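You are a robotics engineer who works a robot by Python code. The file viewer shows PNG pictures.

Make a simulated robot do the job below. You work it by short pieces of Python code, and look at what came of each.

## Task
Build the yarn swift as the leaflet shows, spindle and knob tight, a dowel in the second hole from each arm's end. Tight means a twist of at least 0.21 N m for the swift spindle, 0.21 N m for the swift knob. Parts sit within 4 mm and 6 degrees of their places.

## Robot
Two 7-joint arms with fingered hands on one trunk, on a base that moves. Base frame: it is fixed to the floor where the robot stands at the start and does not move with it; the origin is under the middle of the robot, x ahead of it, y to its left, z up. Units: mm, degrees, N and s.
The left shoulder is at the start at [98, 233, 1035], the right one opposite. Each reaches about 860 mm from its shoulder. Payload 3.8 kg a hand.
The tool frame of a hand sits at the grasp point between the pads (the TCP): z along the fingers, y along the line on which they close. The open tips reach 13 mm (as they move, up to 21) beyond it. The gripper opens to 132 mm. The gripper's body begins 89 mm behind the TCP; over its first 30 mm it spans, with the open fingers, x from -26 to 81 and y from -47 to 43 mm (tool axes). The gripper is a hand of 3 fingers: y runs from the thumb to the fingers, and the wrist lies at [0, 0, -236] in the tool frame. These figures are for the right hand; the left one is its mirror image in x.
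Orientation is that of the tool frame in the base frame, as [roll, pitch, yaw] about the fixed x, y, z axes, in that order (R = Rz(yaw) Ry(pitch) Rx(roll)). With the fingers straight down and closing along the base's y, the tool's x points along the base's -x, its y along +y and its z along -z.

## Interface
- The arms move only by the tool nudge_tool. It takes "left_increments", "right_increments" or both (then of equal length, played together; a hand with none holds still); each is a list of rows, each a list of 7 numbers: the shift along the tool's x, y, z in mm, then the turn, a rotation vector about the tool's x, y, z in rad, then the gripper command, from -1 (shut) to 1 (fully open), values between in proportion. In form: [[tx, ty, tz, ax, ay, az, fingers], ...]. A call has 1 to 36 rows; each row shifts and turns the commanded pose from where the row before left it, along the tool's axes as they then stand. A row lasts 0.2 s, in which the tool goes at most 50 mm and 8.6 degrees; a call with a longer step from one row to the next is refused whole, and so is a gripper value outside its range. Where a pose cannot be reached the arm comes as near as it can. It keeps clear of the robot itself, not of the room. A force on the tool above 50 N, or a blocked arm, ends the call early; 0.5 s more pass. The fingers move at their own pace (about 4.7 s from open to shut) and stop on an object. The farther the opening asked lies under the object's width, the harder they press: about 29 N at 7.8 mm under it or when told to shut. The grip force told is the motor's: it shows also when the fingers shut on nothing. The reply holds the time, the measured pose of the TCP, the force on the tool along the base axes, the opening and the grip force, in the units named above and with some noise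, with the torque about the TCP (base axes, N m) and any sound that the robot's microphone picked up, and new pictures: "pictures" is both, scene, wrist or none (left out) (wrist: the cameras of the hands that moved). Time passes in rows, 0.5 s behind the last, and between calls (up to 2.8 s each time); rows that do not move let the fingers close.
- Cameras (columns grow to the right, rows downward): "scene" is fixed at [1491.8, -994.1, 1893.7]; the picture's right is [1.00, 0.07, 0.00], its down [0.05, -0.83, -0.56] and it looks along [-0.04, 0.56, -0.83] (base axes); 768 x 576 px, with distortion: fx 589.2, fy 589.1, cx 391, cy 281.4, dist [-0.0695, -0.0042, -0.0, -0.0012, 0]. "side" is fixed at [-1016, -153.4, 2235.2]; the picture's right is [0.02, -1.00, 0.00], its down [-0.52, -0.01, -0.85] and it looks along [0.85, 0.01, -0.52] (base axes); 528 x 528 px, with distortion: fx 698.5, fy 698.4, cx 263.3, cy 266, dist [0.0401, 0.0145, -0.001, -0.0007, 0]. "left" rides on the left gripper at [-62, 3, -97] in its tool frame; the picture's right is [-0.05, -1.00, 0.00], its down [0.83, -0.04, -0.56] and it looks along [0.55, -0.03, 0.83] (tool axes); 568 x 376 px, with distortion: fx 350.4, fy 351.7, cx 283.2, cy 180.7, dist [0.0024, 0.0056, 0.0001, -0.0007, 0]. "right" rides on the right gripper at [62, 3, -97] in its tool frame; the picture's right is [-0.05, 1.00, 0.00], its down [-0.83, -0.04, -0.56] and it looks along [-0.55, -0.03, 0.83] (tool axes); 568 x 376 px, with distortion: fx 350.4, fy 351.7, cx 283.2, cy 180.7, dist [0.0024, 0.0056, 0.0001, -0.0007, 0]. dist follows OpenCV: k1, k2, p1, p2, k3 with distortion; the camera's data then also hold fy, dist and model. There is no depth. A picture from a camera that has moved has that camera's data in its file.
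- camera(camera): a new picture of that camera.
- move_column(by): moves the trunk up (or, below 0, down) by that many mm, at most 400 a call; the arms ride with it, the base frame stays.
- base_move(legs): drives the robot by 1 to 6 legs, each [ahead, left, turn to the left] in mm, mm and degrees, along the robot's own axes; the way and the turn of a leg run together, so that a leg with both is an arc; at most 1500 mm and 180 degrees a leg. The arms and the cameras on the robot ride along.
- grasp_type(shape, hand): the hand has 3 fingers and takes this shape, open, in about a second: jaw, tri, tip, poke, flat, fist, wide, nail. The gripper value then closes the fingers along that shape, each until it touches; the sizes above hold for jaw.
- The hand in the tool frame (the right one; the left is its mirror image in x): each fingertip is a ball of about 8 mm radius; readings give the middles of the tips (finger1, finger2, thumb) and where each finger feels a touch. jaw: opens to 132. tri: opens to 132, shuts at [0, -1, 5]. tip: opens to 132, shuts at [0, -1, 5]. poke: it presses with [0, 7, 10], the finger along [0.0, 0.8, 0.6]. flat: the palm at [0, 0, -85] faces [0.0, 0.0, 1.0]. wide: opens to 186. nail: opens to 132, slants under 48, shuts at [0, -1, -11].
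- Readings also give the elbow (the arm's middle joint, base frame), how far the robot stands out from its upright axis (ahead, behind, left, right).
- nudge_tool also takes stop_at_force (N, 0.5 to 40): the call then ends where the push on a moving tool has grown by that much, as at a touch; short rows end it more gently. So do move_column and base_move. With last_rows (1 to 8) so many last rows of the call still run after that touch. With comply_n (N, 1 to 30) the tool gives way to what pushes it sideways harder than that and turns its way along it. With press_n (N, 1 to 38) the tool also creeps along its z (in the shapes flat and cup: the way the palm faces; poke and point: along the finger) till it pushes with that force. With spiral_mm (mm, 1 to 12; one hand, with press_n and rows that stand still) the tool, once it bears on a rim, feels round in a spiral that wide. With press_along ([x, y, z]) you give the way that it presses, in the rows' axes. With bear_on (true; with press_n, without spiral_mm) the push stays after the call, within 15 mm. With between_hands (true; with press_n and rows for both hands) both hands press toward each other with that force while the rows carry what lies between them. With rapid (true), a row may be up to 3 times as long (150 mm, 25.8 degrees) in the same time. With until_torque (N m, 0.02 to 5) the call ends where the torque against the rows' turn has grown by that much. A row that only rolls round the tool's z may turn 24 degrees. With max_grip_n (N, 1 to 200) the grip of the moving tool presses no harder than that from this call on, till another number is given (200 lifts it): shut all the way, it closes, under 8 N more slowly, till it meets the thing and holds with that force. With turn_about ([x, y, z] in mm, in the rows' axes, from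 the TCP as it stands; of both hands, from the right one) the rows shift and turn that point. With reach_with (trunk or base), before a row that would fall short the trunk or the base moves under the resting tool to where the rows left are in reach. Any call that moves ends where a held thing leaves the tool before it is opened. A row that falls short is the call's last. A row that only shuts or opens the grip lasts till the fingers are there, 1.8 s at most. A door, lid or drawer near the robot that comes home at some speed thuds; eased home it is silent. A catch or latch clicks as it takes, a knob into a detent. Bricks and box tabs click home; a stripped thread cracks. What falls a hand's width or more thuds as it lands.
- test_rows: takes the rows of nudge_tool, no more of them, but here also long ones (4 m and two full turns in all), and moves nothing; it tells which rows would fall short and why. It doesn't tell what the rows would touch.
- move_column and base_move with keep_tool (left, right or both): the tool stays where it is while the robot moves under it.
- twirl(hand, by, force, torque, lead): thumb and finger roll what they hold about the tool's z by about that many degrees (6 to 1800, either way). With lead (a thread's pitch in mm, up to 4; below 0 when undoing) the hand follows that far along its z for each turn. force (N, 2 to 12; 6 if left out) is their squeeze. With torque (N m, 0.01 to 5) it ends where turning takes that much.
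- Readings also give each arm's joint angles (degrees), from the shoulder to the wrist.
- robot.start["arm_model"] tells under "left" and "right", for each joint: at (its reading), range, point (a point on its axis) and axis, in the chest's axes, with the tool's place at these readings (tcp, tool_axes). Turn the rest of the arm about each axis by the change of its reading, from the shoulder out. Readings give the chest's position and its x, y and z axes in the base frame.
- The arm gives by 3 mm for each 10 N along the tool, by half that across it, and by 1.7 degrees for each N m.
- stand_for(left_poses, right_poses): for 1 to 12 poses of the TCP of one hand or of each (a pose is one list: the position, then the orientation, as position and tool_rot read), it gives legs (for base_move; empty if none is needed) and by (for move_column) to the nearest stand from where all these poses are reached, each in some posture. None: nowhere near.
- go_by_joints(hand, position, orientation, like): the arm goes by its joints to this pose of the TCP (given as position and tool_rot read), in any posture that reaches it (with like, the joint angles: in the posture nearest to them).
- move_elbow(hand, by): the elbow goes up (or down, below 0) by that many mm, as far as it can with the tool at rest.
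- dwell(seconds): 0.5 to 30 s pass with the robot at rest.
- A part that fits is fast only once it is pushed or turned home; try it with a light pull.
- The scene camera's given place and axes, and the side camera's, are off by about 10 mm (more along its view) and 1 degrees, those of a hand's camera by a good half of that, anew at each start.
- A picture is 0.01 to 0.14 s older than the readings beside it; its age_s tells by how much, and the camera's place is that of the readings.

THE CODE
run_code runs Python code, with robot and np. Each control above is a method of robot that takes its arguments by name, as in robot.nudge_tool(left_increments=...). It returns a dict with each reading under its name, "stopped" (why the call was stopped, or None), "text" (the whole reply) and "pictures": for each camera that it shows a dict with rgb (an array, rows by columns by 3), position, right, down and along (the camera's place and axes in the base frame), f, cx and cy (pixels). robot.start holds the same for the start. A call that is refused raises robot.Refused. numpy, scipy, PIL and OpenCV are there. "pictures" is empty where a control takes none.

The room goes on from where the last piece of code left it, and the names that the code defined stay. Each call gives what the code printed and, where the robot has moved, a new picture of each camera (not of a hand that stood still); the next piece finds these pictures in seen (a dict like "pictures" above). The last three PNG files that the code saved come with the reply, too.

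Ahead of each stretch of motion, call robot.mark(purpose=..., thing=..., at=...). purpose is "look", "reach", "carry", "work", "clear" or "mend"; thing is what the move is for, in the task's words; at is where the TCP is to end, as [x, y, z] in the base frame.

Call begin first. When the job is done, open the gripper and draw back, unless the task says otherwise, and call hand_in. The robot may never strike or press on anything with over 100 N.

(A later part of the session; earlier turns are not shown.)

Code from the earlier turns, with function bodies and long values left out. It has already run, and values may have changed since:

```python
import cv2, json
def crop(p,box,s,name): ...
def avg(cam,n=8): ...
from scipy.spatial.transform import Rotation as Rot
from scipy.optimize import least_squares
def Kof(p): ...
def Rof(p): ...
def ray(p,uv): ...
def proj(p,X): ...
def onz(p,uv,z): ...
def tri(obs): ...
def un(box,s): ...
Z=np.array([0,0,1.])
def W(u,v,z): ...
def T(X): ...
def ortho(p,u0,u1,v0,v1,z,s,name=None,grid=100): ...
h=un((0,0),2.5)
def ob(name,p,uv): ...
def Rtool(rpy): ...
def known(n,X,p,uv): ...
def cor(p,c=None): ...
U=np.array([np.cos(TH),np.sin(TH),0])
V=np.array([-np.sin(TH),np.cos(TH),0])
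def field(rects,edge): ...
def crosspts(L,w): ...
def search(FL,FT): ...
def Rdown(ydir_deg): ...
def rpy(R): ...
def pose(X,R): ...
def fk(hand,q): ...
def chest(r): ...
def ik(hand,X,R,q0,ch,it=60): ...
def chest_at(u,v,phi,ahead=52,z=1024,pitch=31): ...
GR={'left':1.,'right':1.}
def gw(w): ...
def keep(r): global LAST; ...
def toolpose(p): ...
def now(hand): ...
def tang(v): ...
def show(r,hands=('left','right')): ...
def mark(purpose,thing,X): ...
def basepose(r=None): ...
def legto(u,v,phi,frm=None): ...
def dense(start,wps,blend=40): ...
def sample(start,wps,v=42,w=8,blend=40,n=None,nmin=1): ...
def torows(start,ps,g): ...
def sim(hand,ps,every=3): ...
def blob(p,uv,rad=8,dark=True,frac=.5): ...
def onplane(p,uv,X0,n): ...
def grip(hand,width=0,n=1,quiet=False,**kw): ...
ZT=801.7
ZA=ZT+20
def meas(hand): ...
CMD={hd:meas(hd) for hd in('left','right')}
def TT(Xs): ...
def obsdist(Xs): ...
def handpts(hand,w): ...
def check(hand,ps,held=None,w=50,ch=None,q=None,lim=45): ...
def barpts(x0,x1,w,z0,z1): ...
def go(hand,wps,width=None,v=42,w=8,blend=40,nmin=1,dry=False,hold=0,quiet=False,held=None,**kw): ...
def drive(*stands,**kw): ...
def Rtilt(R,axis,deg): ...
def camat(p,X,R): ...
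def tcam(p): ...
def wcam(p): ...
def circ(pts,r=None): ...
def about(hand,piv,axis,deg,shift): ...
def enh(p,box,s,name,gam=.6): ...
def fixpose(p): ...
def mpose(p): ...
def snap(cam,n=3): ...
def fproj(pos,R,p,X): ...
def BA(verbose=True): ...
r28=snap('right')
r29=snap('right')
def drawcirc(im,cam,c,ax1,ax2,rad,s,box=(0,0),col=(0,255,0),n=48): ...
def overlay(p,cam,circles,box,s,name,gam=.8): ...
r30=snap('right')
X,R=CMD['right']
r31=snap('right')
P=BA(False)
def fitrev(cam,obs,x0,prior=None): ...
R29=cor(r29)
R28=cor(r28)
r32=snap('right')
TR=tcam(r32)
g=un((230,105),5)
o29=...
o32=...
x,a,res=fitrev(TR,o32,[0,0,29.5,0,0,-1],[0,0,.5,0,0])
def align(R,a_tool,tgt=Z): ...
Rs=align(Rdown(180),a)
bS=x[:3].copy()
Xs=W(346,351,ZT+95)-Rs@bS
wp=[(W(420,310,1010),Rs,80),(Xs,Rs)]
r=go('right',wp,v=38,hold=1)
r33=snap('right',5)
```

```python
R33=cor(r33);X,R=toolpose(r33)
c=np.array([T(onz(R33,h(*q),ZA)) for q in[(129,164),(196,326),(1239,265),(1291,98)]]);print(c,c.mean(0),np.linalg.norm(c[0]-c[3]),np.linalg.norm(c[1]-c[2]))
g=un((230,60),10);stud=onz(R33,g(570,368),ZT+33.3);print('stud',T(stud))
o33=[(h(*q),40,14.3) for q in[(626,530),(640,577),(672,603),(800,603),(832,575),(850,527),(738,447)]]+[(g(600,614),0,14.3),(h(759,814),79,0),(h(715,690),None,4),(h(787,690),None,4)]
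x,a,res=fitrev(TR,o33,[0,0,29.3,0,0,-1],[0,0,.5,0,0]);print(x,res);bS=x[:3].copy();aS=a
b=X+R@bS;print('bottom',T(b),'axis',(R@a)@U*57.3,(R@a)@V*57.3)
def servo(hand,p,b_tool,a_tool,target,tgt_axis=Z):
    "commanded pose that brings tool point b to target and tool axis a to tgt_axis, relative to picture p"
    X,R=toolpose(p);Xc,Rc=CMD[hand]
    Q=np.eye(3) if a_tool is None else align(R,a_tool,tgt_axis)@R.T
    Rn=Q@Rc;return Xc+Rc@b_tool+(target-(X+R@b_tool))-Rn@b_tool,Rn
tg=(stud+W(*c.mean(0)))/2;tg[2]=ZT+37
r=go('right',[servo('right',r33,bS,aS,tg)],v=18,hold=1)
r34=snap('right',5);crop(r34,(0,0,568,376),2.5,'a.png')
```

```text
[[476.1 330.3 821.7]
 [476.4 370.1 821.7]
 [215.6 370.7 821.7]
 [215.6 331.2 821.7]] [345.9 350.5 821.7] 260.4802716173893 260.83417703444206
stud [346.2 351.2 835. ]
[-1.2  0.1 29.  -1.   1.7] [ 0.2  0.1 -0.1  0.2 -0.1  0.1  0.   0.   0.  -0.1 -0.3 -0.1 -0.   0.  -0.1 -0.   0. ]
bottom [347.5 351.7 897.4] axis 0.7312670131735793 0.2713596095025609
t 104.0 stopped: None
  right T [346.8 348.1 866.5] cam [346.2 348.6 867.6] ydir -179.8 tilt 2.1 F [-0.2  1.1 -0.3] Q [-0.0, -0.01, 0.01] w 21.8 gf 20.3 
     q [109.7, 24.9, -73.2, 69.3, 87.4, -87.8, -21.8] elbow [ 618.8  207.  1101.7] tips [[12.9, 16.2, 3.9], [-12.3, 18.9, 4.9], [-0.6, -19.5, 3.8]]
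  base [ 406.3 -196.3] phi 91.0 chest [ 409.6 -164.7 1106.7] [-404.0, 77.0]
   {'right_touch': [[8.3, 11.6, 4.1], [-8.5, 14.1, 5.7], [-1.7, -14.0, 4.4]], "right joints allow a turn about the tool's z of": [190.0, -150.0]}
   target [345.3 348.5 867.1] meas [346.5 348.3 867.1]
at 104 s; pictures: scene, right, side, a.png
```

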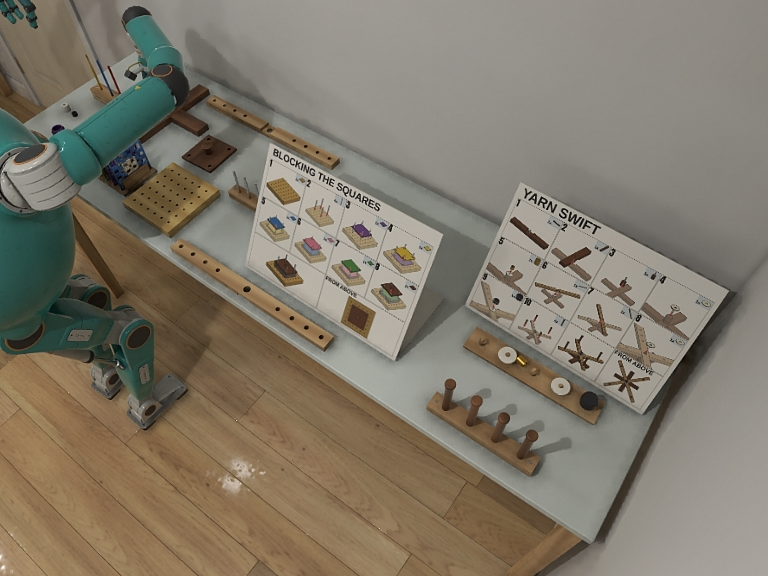

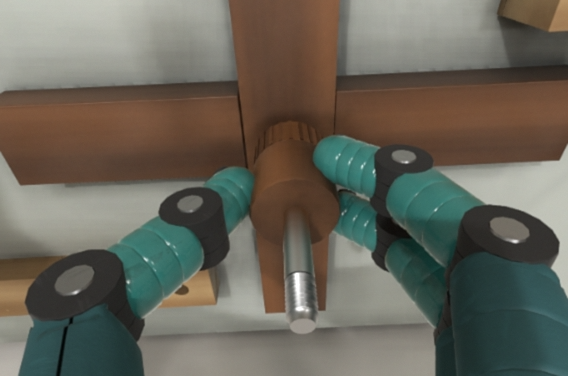

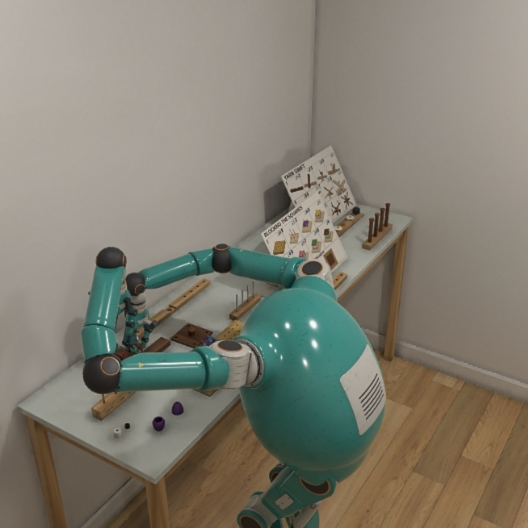

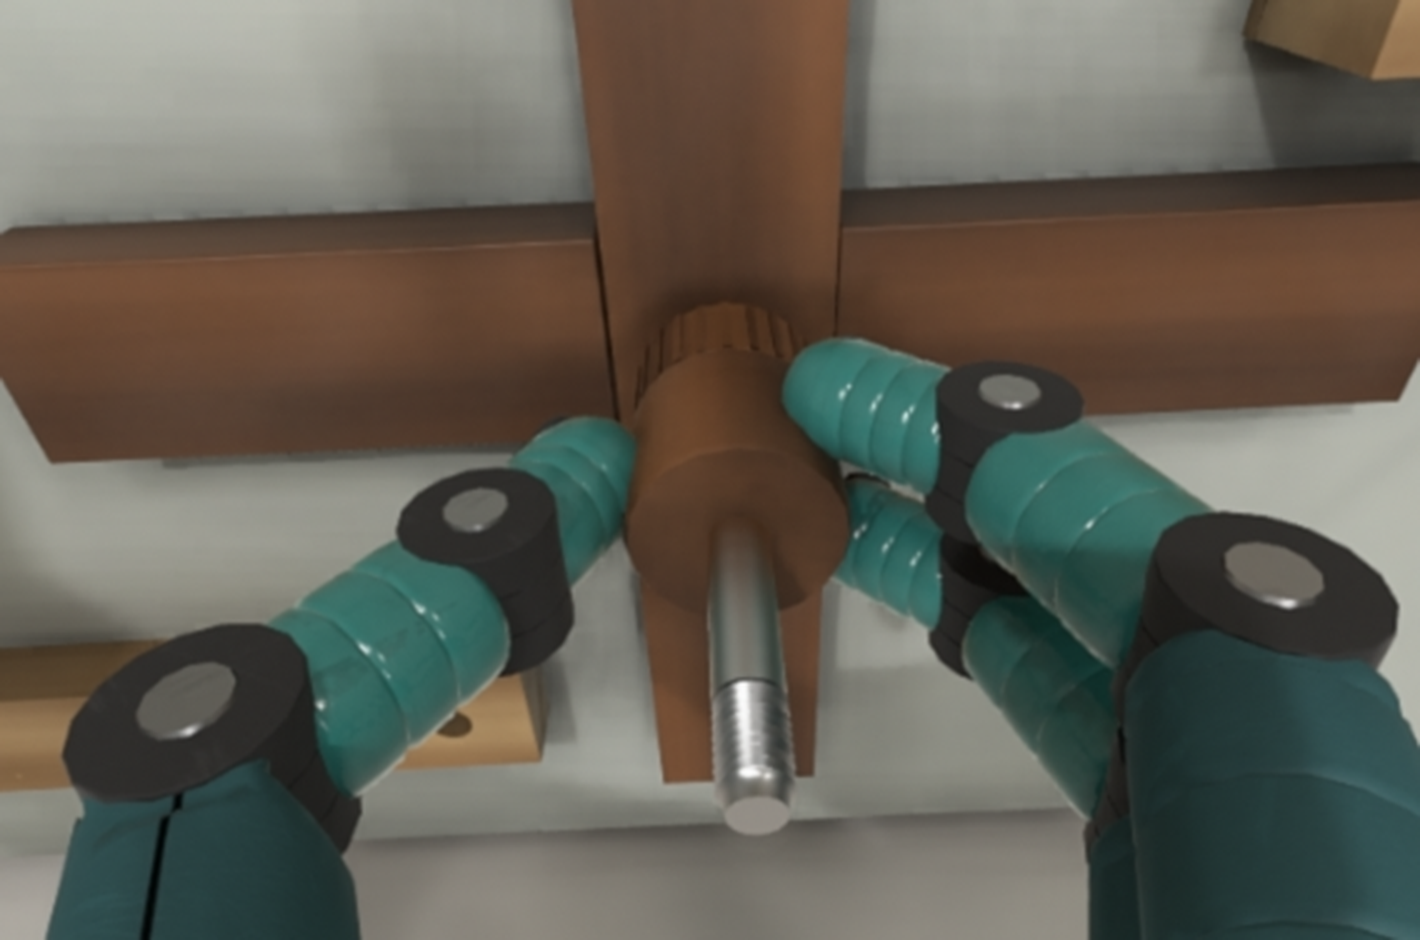

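```python
R34=cor(r34);X,R=toolpose(r34)
c=np.array([T(onz(R34,h(*q),ZA)) for q in[(51,462),(1399,400),(5,267),(1415,202),(593,238),(843,227)]]);print(c,np.linalg.norm(c[0]-c[1]))
cen=W(c[:2,0].mean(),(c[:2,1].mean()+c[2:,1].mean())/2+.3,ZT+35.5);bS=bS+[0,-.15,0]
print(T(cen),'bottom',T(X+R@bS))
Xn,Rn=servo('right',r34,bS,None,cen);print(T(Xn)-T(CMD['right'][0]))
r=go('right',[(Xn,Rn,0),(Xn-12*Z,Rn)],v=1.5,stop_at_force=4)
r35=snap('right',5);crop(r35,(0,0,568,376),2.5,'a.png');X,R=toolpose(r35);print('bottom',TT(X+R@bS))
```

```text
[[477.4 370.7 821.7]
 [214.5 370.7 821.7]
 [466.4 330.9 821.7]
 [228.2 331.  821.7]
 [366.9 330.5 821.7]
 [324.5 330.6 821.7]] 262.87124244382215
[346.  351.  837.2] bottom [345.7 350.1 838.1]
[ 0.3  0.9 -0.9]
t 106.6 stopped: stopped in row 10 (right hand): the force on the tool changed by as much as was asked; the commanded pose now lies on the row's line, as far along as the tool got
  right T [345.8 349.1 856.3] cam [346.9 348.5 857. ] ydir -179.8 tilt 2.0 F [ 0.4 -0.3  0.9] Q [-0.03, 0.03, -0.02] w 21.8 gf 26.1 
     q [108.9, 24.5, -73.5, 68.9, 86.6, -87.2, -22.0] elbow [ 616.2  207.2 1098.2] tips [[12.9, 16.2, 3.9], [-12.3, 18.9, 4.9], [-0.6, -19.5, 3.8]]
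  base [ 406.3 -196.3] phi 91.0 chest [ 409.6 -164.8 1106.7] [-405.0, 76.0]
   {'right_touch': [[8.2, 11.8, 4.1], [-9.2, 13.9, 4.7], [-1.1, -14.2, 4.2]], "right joints allow a turn about the tool's z of": [190.0, -150.0], 'stopped in row 10 (right hand)': "the force on the tool changed by as much as was asked; the commanded pose now lies on the row's line, as far along as the tool got"}
   target [345.6 349.3 854.2] meas [346.3 348.8 856.7]
bottom [[345.5 350.6  26. ]]
at 107 s; pictures: scene, right, side, a.png
```

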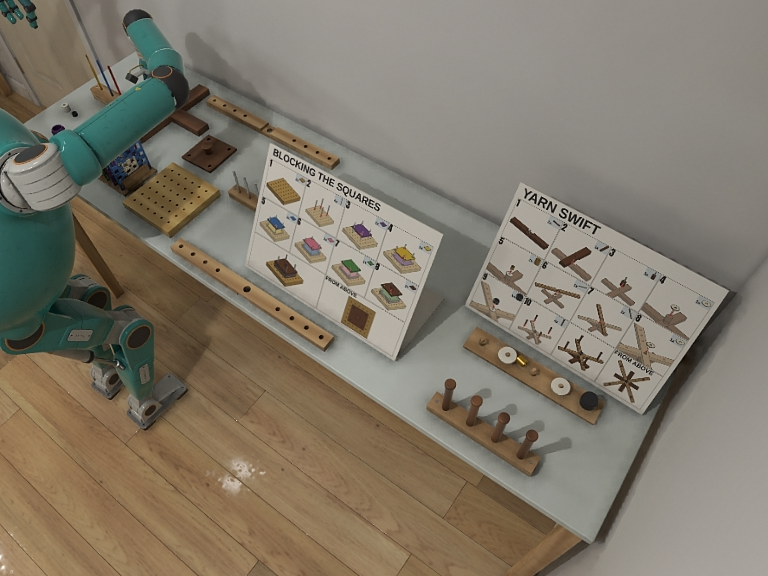

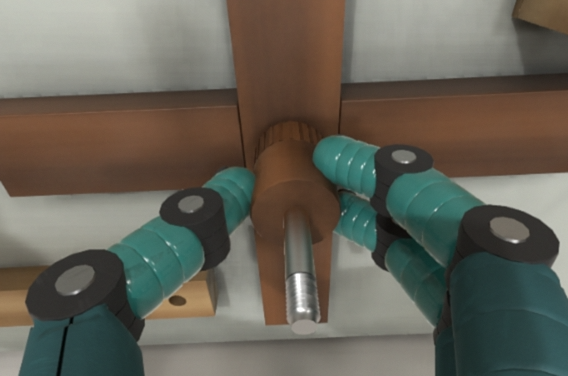

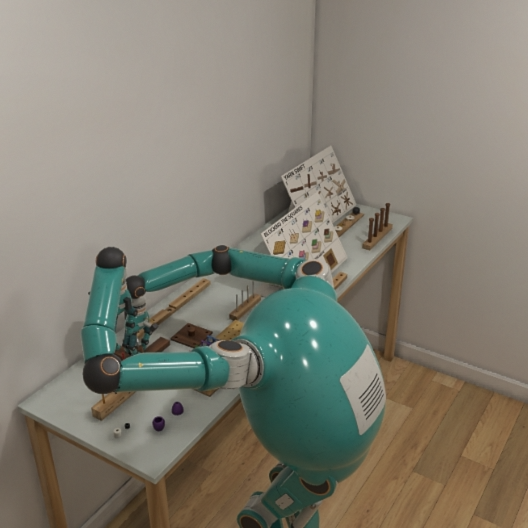

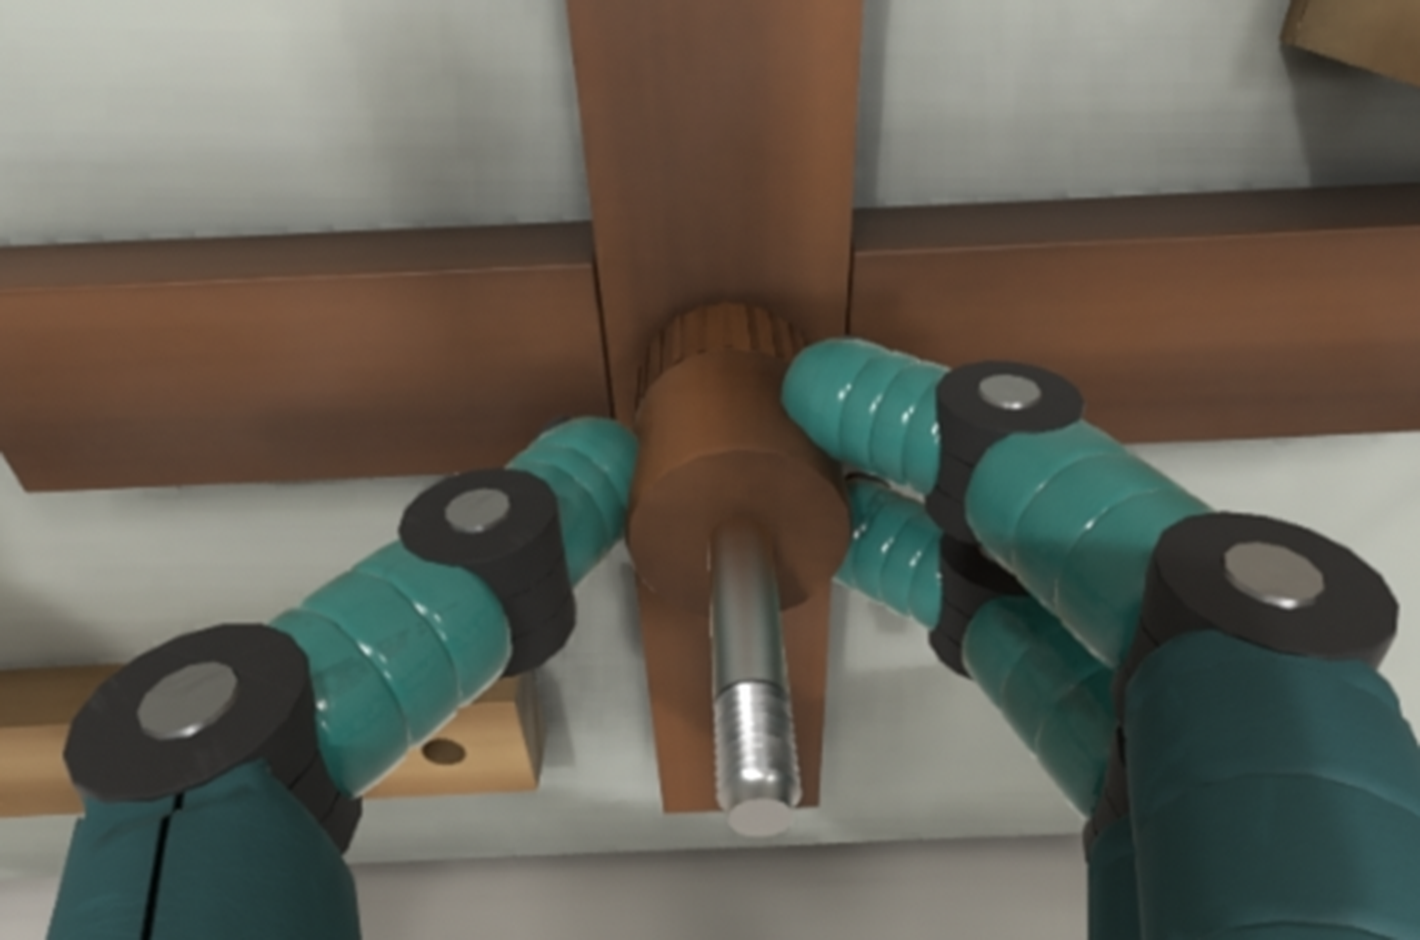

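```python
mark('work','swift spindle',W(346.3,349,ZT+49))
r=keep(robot.twirl(hand='right',by=360,force=6,torque=0.1,lead=1.25));show(r,['right']);CMD['right']=meas('right')
r36=snap('right',5);crop(r36,(0,0,568,376),2.5,'a.png')
```

```text
t 137.2 stopped: None
  right T [349.3 353.3 855.7] cam [348.2 351.  856.4] ydir 179.8 tilt 2.0 F [ 0.6 -0.6 -0.3] Q [0.02, 0.01, 0.0] w 31.5 gf 0.1 
     q [100.3, 20.4, -57.4, 67.9, 72.2, -97.5, -24.4] elbow [ 612.4  199.3 1051.1] tips [[12.2, 21.6, 4.7], [-11.9, 23.4, 4.3], [-0.1, -24.7, 4.4]]
  base [ 406.3 -196.3] phi 91.0 chest [ 409.5 -164.7 1106.7] [-405.0, 76.0]
   {'left_mean force': [-0.09, -0.03, -0.16], 'right_mean force': [-0.08, 0.18, 0.02], 'fingers rolled': 360.0, 'strokes': 6}
at 137 s; pictures: scene, right, side, a.png
```

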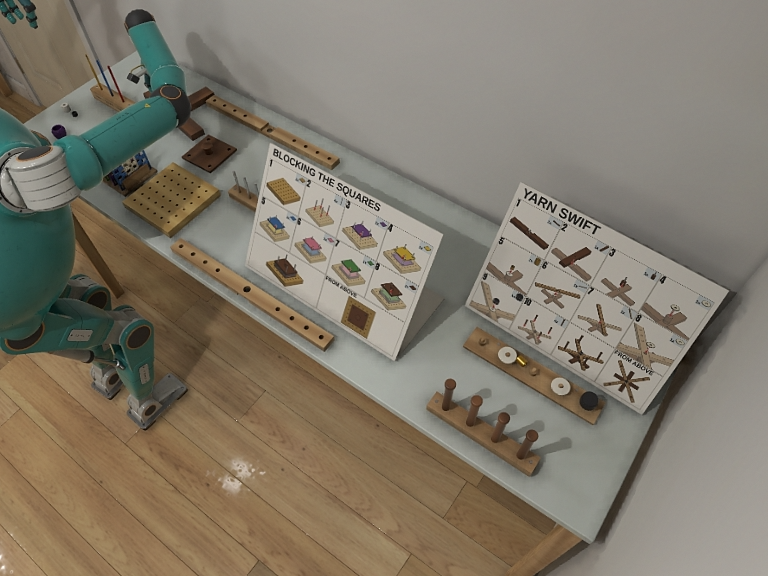

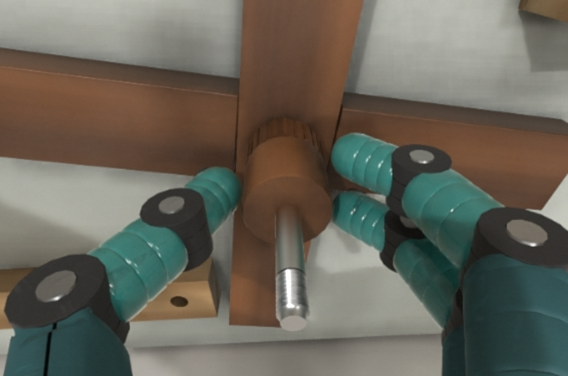

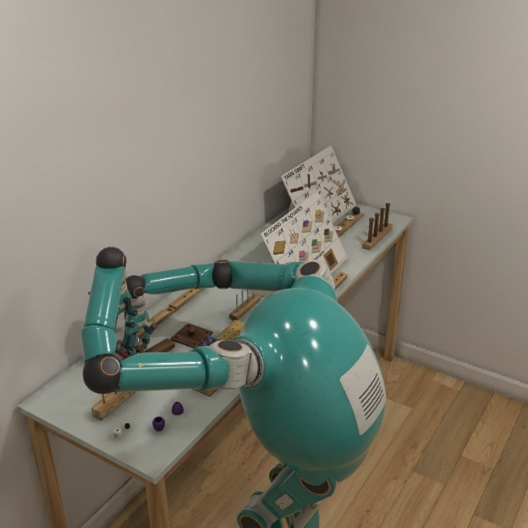

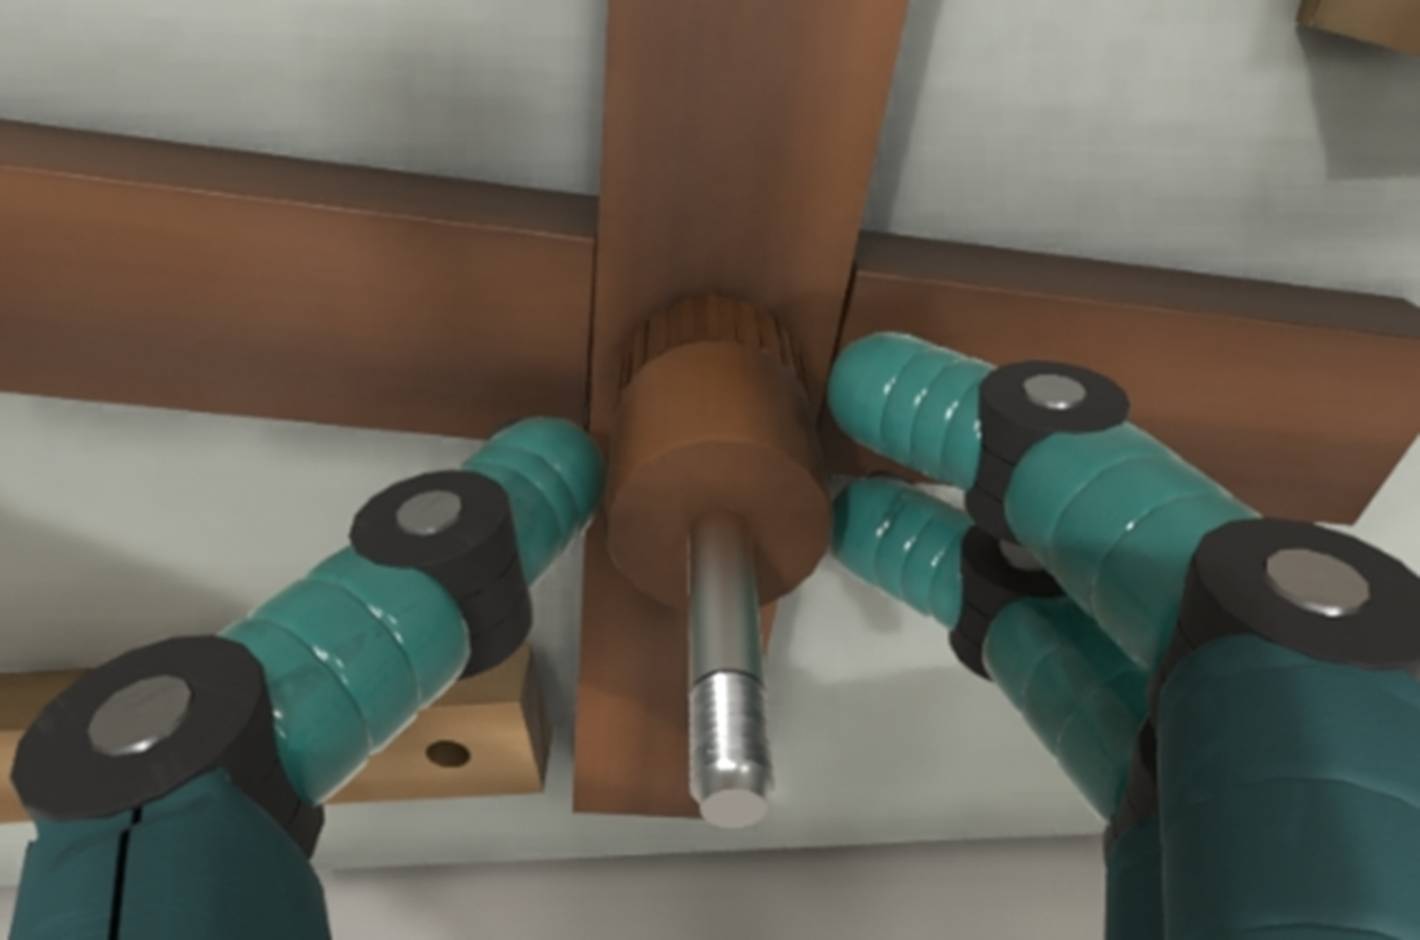

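```python
def topfit(p,uv0,rad=22):
    "centre of the flat grey stud end"
    s=4;x0,y0=int(uv0[0])-rad,int(uv0[1])-rad
    a=cv2.resize(p['rgb'][y0:y0+2*rad,x0:x0+2*rad].astype(np.float32),None,fx=s,fy=s,interpolation=cv2.INTER_CUBIC)
    c=rad*s;ref=np.median(a[c-8:c+8,c-8:c+8].reshape(-1,3),0);m=(np.abs(a-ref).max(2)<9).astype(np.uint8)
    m=cv2.morphologyEx(m,cv2.MORPH_OPEN,cv2.getStructuringElement(cv2.MORPH_ELLIPSE,(41,31)));n,lab=cv2.connectedComponents(m);ys,xs=np.nonzero(lab==lab[c,c])
    return (x0+(xs.mean()+.5)/s-.5,y0+(ys.mean()+.5)/s-.5)
def crossfit(p,A,B,z=None):
    "A: pixels on the two edges of the lower bar, B: on the two edges of the upper bar"
    C=cor(p);z=z or ZA;a=np.array([T(onz(C,q,z))[:2] for q in A]);b=np.array([T(onz(C,q,z))[:2] for q in B])
    def f(x):
        t=np.radians(x[2]);e1=np.array([np.cos(t),np.sin(t)]);e2=np.array([-e1[1],e1[0]])
        return np.r_[np.abs((a-x[:2])@e2)-x[3],np.abs((b-x[:2])@e1)-x[3]]
    s=least_squares(f,[347,351,-4,20]);return s.x,np.abs(s.fun).max()
for p,A,B,top in[(r35,[(3,289),(593,263),(855,253),(1416,226),(28,491),(1416,430)],[(567,3),(862,3),(664,813),(820,806)],(759,817)),(r36,[(3,166),(592,238),(858,273),(1416,336),(3,391),(1353,524)],[(607,3),(909,3),(573,810),(775,620)],(733,808))]:
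    x,e=crossfit(p,[h(*q) for q in A],[h(*q) for q in B]);tp=topfit(p,h(*top));print(x,e,np.array(tp)*2.5,TT(onplane(cor(p),tp,W(x[0],x[1],0),V)))
print(r['text'][-500:])
```

```text
[344.9 351.   -0.   19.9] 0.39516004084212497 [766.1 817. ] [[344.5 351.  104.9]]
[349.7 353.4 -10.   20. ] 1.5778710193241032 [733.  807.7] [[350.1 353.4 103.9]]
rip_force: 0.1
right_shape: tip
right_fingertips: [[12.2, 21.6, 4.7], [-11.9, 23.4, 4.3], [-0.1, -24.7, 4.4]]
right_joint angles: [100.3, 20.4, -57.4, 67.9, 72.2, -97.5, -24.4]
right_elbow: [914.4, 22.5, 1051.1]
trunk travel left (down, up): [-405.0, 76.0]
robot x, y, heading: [533.5, -209.7, 59.9]
stands out: [596.0, 280.0, 573.0, 304.0]
chest position: [552.6, -184.3, 1106.7]
chest axes: [[0.4642, 0.7943, -0.392], [-0.8634, 0.5046, 0.0], [0.1978, 0.3385, 0.92]]
fingers rolled: 360.0
strokes: 6
at 137 s; pictures: none, as the robot has not moved
```

```python
def roll(hand,deg,step=22,width=None,ramp=True,quiet=False,**kw):
    if width is not None: GR[hand]=gw(width)
    n=1
    prof=lambda n:np.minimum(1,np.minimum(np.arange(n)+1,n-np.arange(n))/(2. if ramp else 1))
    while prof(n).sum()*step<abs(deg): n+=1
    d=prof(n)/prof(n).sum()*deg
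    r=keep(robot.nudge_tool(**{hand+'_increments':[[0,0,0,0,0,float(np.radians(a)),GR[hand]] for a in d]},**kw))
    X,R=CMD[hand]
    CMD[hand]=meas(hand) if (r['stopped'] or 'press_n' in kw) else (X,R@Rot.from_euler('z',deg,degrees=True).as_matrix())
    if not quiet: show(r,[hand])
    return r
def windback(hand,X,deg,width):
    "first row also centres and levels the hand"
    X0,R0=CMD[hand];R1=Rdown(tang(R0[:,1])+5);GR[hand]=gw(width)
    rows=torows((X0,R0),[(X,R1)],GR[hand]);rest=deg-5;n=int(np.ceil(rest/23.5+1));d=np.r_[.5,np.ones(n-1),.5];d=d/d.sum()*rest
    rows+=[[0,0,0,0,0,-float(np.radians(a)),GR[hand]] for a in d]
    r=keep(robot.nudge_tool(**{hand+'_increments':rows}));CMD[hand]=meas(hand) if r['stopped'] else (X,Rdown(tang(R0[:,1])+deg));return r
r=windback('right',W(350,353.3,ZT+53),138,38);show(r,['right'])
r37=snap('right');r=grip('right',0,quiet=True);r38=snap('right')
r=roll('right',322,step=22,press_n=6,until_torque=.12)
r39=snap('right');s39=snap('scene');d39=snap('side')
for p,n in((r37,'a'),(r38,'b'),(r39,'c')): crop(p,(0,0,568,376),2.5,n+'.png')
```

```text
t 139.4 stopped: None
  right T [349.3 354.1 855.1] cam [351.5 354.3 855.1] ydir -41.8 tilt 0.0 F [-0.4 -0.  -0.4] Q [-0.01, 0.01, 0.0] w 38.0 gf 0.0 
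     q [104.2, 20.9, -63.9, 65.0, 78.2, -95.0, -163.0] elbow [ 605.8  203.3 1071.1] tips [[11.2, 27.4, 5.8], [-12.4, 26.8, 5.0], [0.2, -27.7, 4.2]]
  base [ 406.3 -196.3] phi 91.0 chest [ 409.5 -164.7 1106.7] [-405.0, 76.0]
   {"right joints allow a turn about the tool's z of": [340.0, -10.0]}
t 145.0 stopped: None
  right T [348.7 355.  852.3] cam [351.  355.6 852.5] ydir -4.3 tilt 0.4 F [0.9 3.3 4.9] Q [0.04, -0.11, 0.0] w 22.2 gf 29.3 
     q [88.3, 3.2, -24.0, 63.9, 33.6, -116.4, 144.4] elbow [551.4 165.1 975.8] tips [[11.9, 15.3, 5.4], [-11.6, 18.4, 3.7], [-0.3, -18.6, 3.4]]
  base [ 406.4 -196.3] phi 91.0 chest [ 409.5 -164.7 1106.7] [-405.0, 76.0]
   {'right_touch': [[8.2, 13.1, 4.8], [-8.8, 13.7, 4.2], [0.5, -12.7, 2.5]], "right joints allow a turn about the tool's z of": [20.0, -330.0]}
at 145 s; pictures: scene, right, side, a.png, b.png, c.png
```

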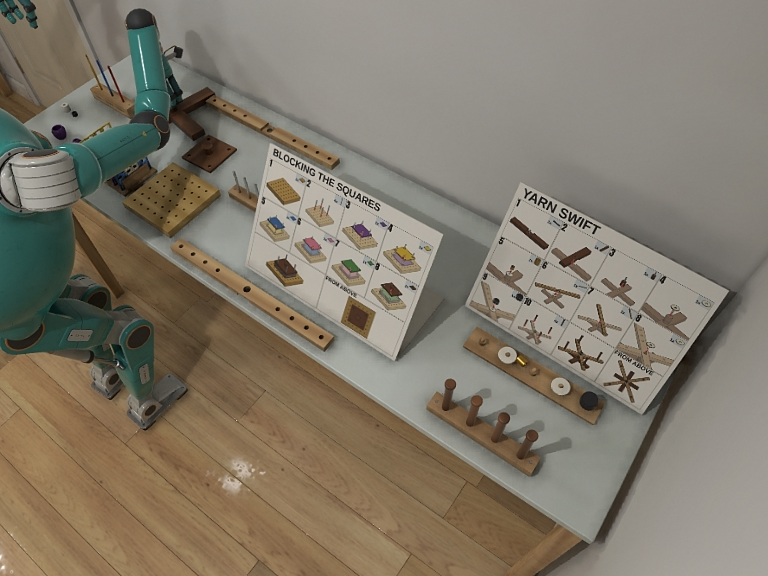

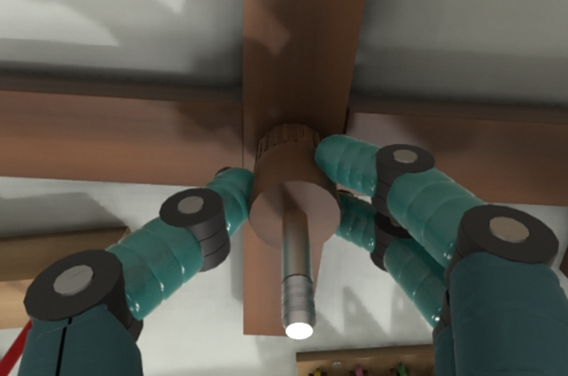

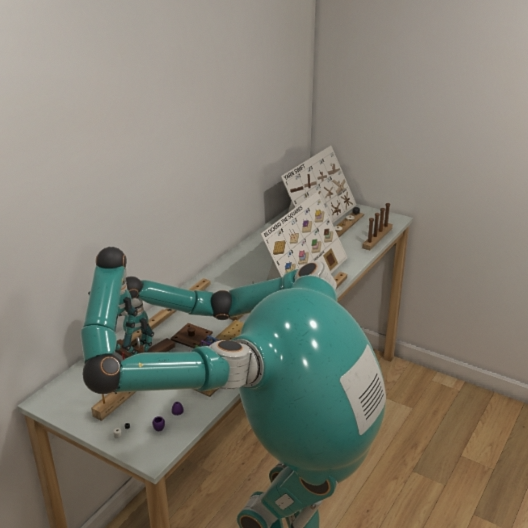

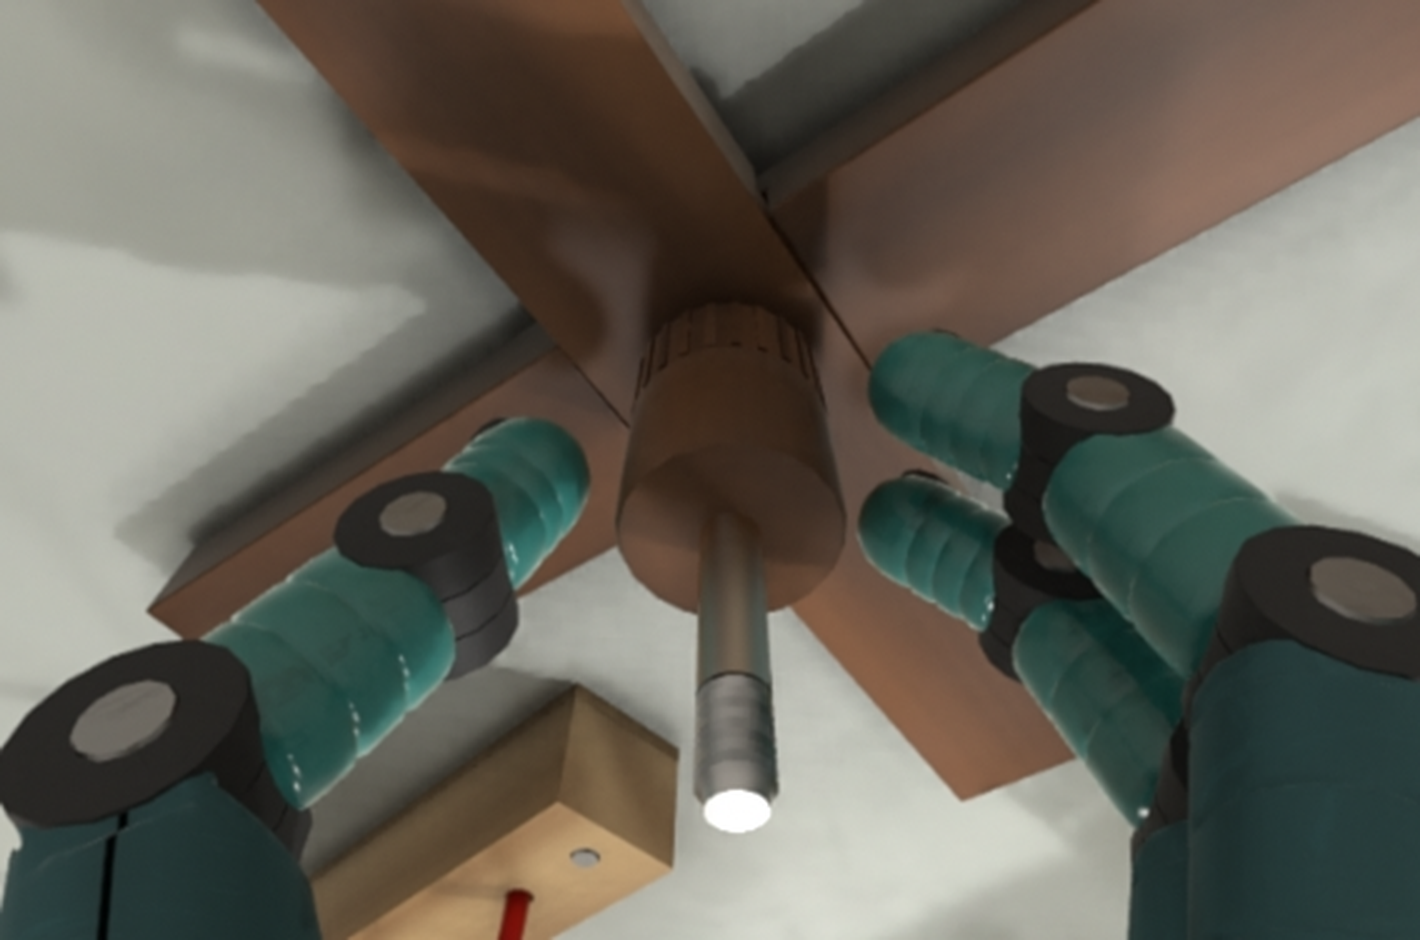

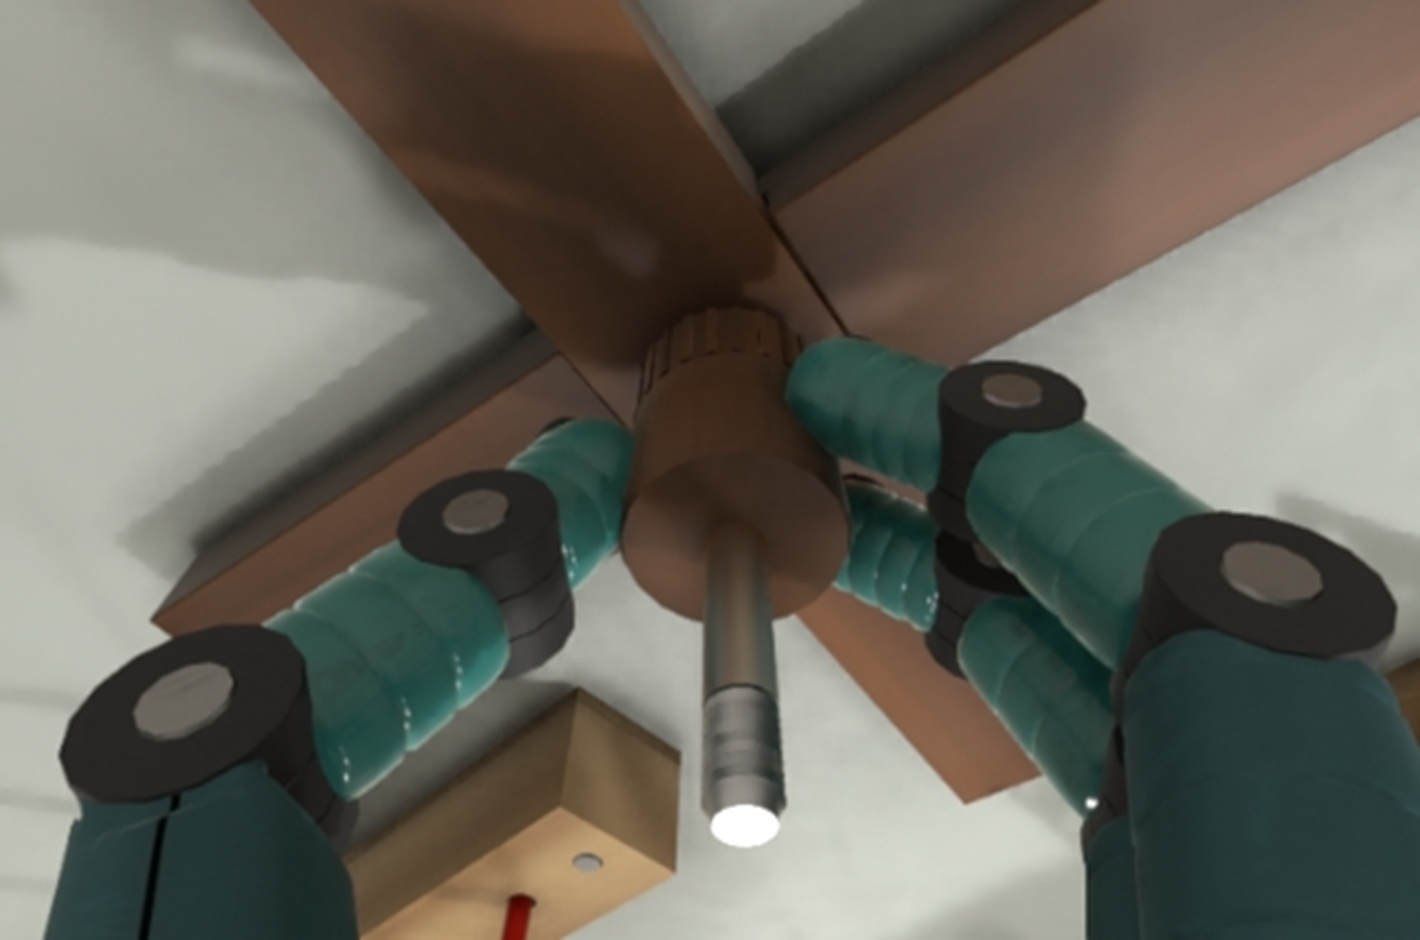

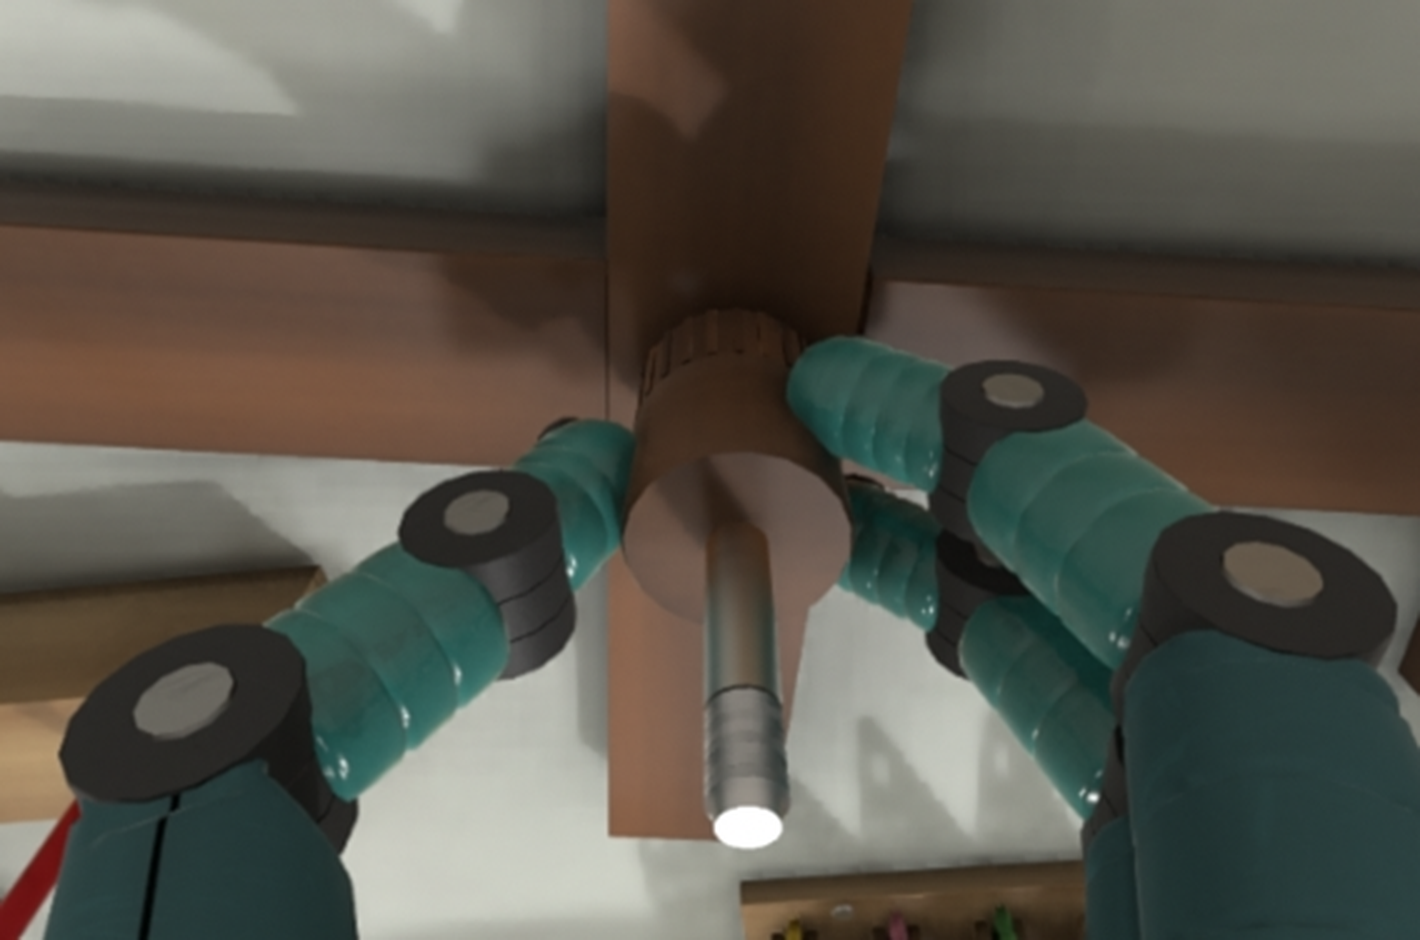

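```python
x,e=crossfit(r39,[h(*q) for q in[(3,225),(605,262),(872,280),(1416,310),(3,441),(1416,515)]],[h(*q) for q in[(608,3),(912,3),(609,835),(807,620)]]);print(x,e,TT(onplane(cor(r39),h(748,827),W(x[0],x[1],0),V)))
r=grip('right',36,quiet=True)
r=keep(robot.move_elbow(hand='right',by=130));print(T(r['right_elbow']),r['right_joint angles']);CMD['right']=meas('right')
j7=r['right_joint angles'][6]
r=windback('right',W(x[0],x[1],ZT+52),j7+160,38);show(r,['right'])
r40=snap('right');crop(r40,(0,0,568,376),2.5,'a.png')
```

```text
[350.2 353.4 -10.4  20. ] 0.3218308119302584 [[350.9 353.4 102.6]]
[ 608.7  207.9 1099.5] [110.0, 23.0, -75.8, 64.7, 88.7, -87.2, 159.8]
t 152.3 stopped: None
  right T [351.4 352.8 850.8] cam [352.1 352.5 850.4] ydir -44.2 tilt 0.3 F [ 0.3 -0.2 -0.1] Q [-0.01, -0.04, -0.02] w 38.6 gf 0.0 
     q [110.2, 23.4, -76.0, 65.4, 89.1, -87.4, -159.7] elbow [ 610.2  204.7 1100.9] tips [[11.9, 27.2, 4.4], [-12.4, 26.9, 4.8], [0.0, -27.4, 4.2]]
  base [ 406.3 -196.3] phi 91.0 chest [ 410.4 -165.4 1106.5] [-405.0, 76.0]
   {"right joints allow a turn about the tool's z of": [330.0, -10.0]}
at 152 s; pictures: scene, right, side, a.png
```

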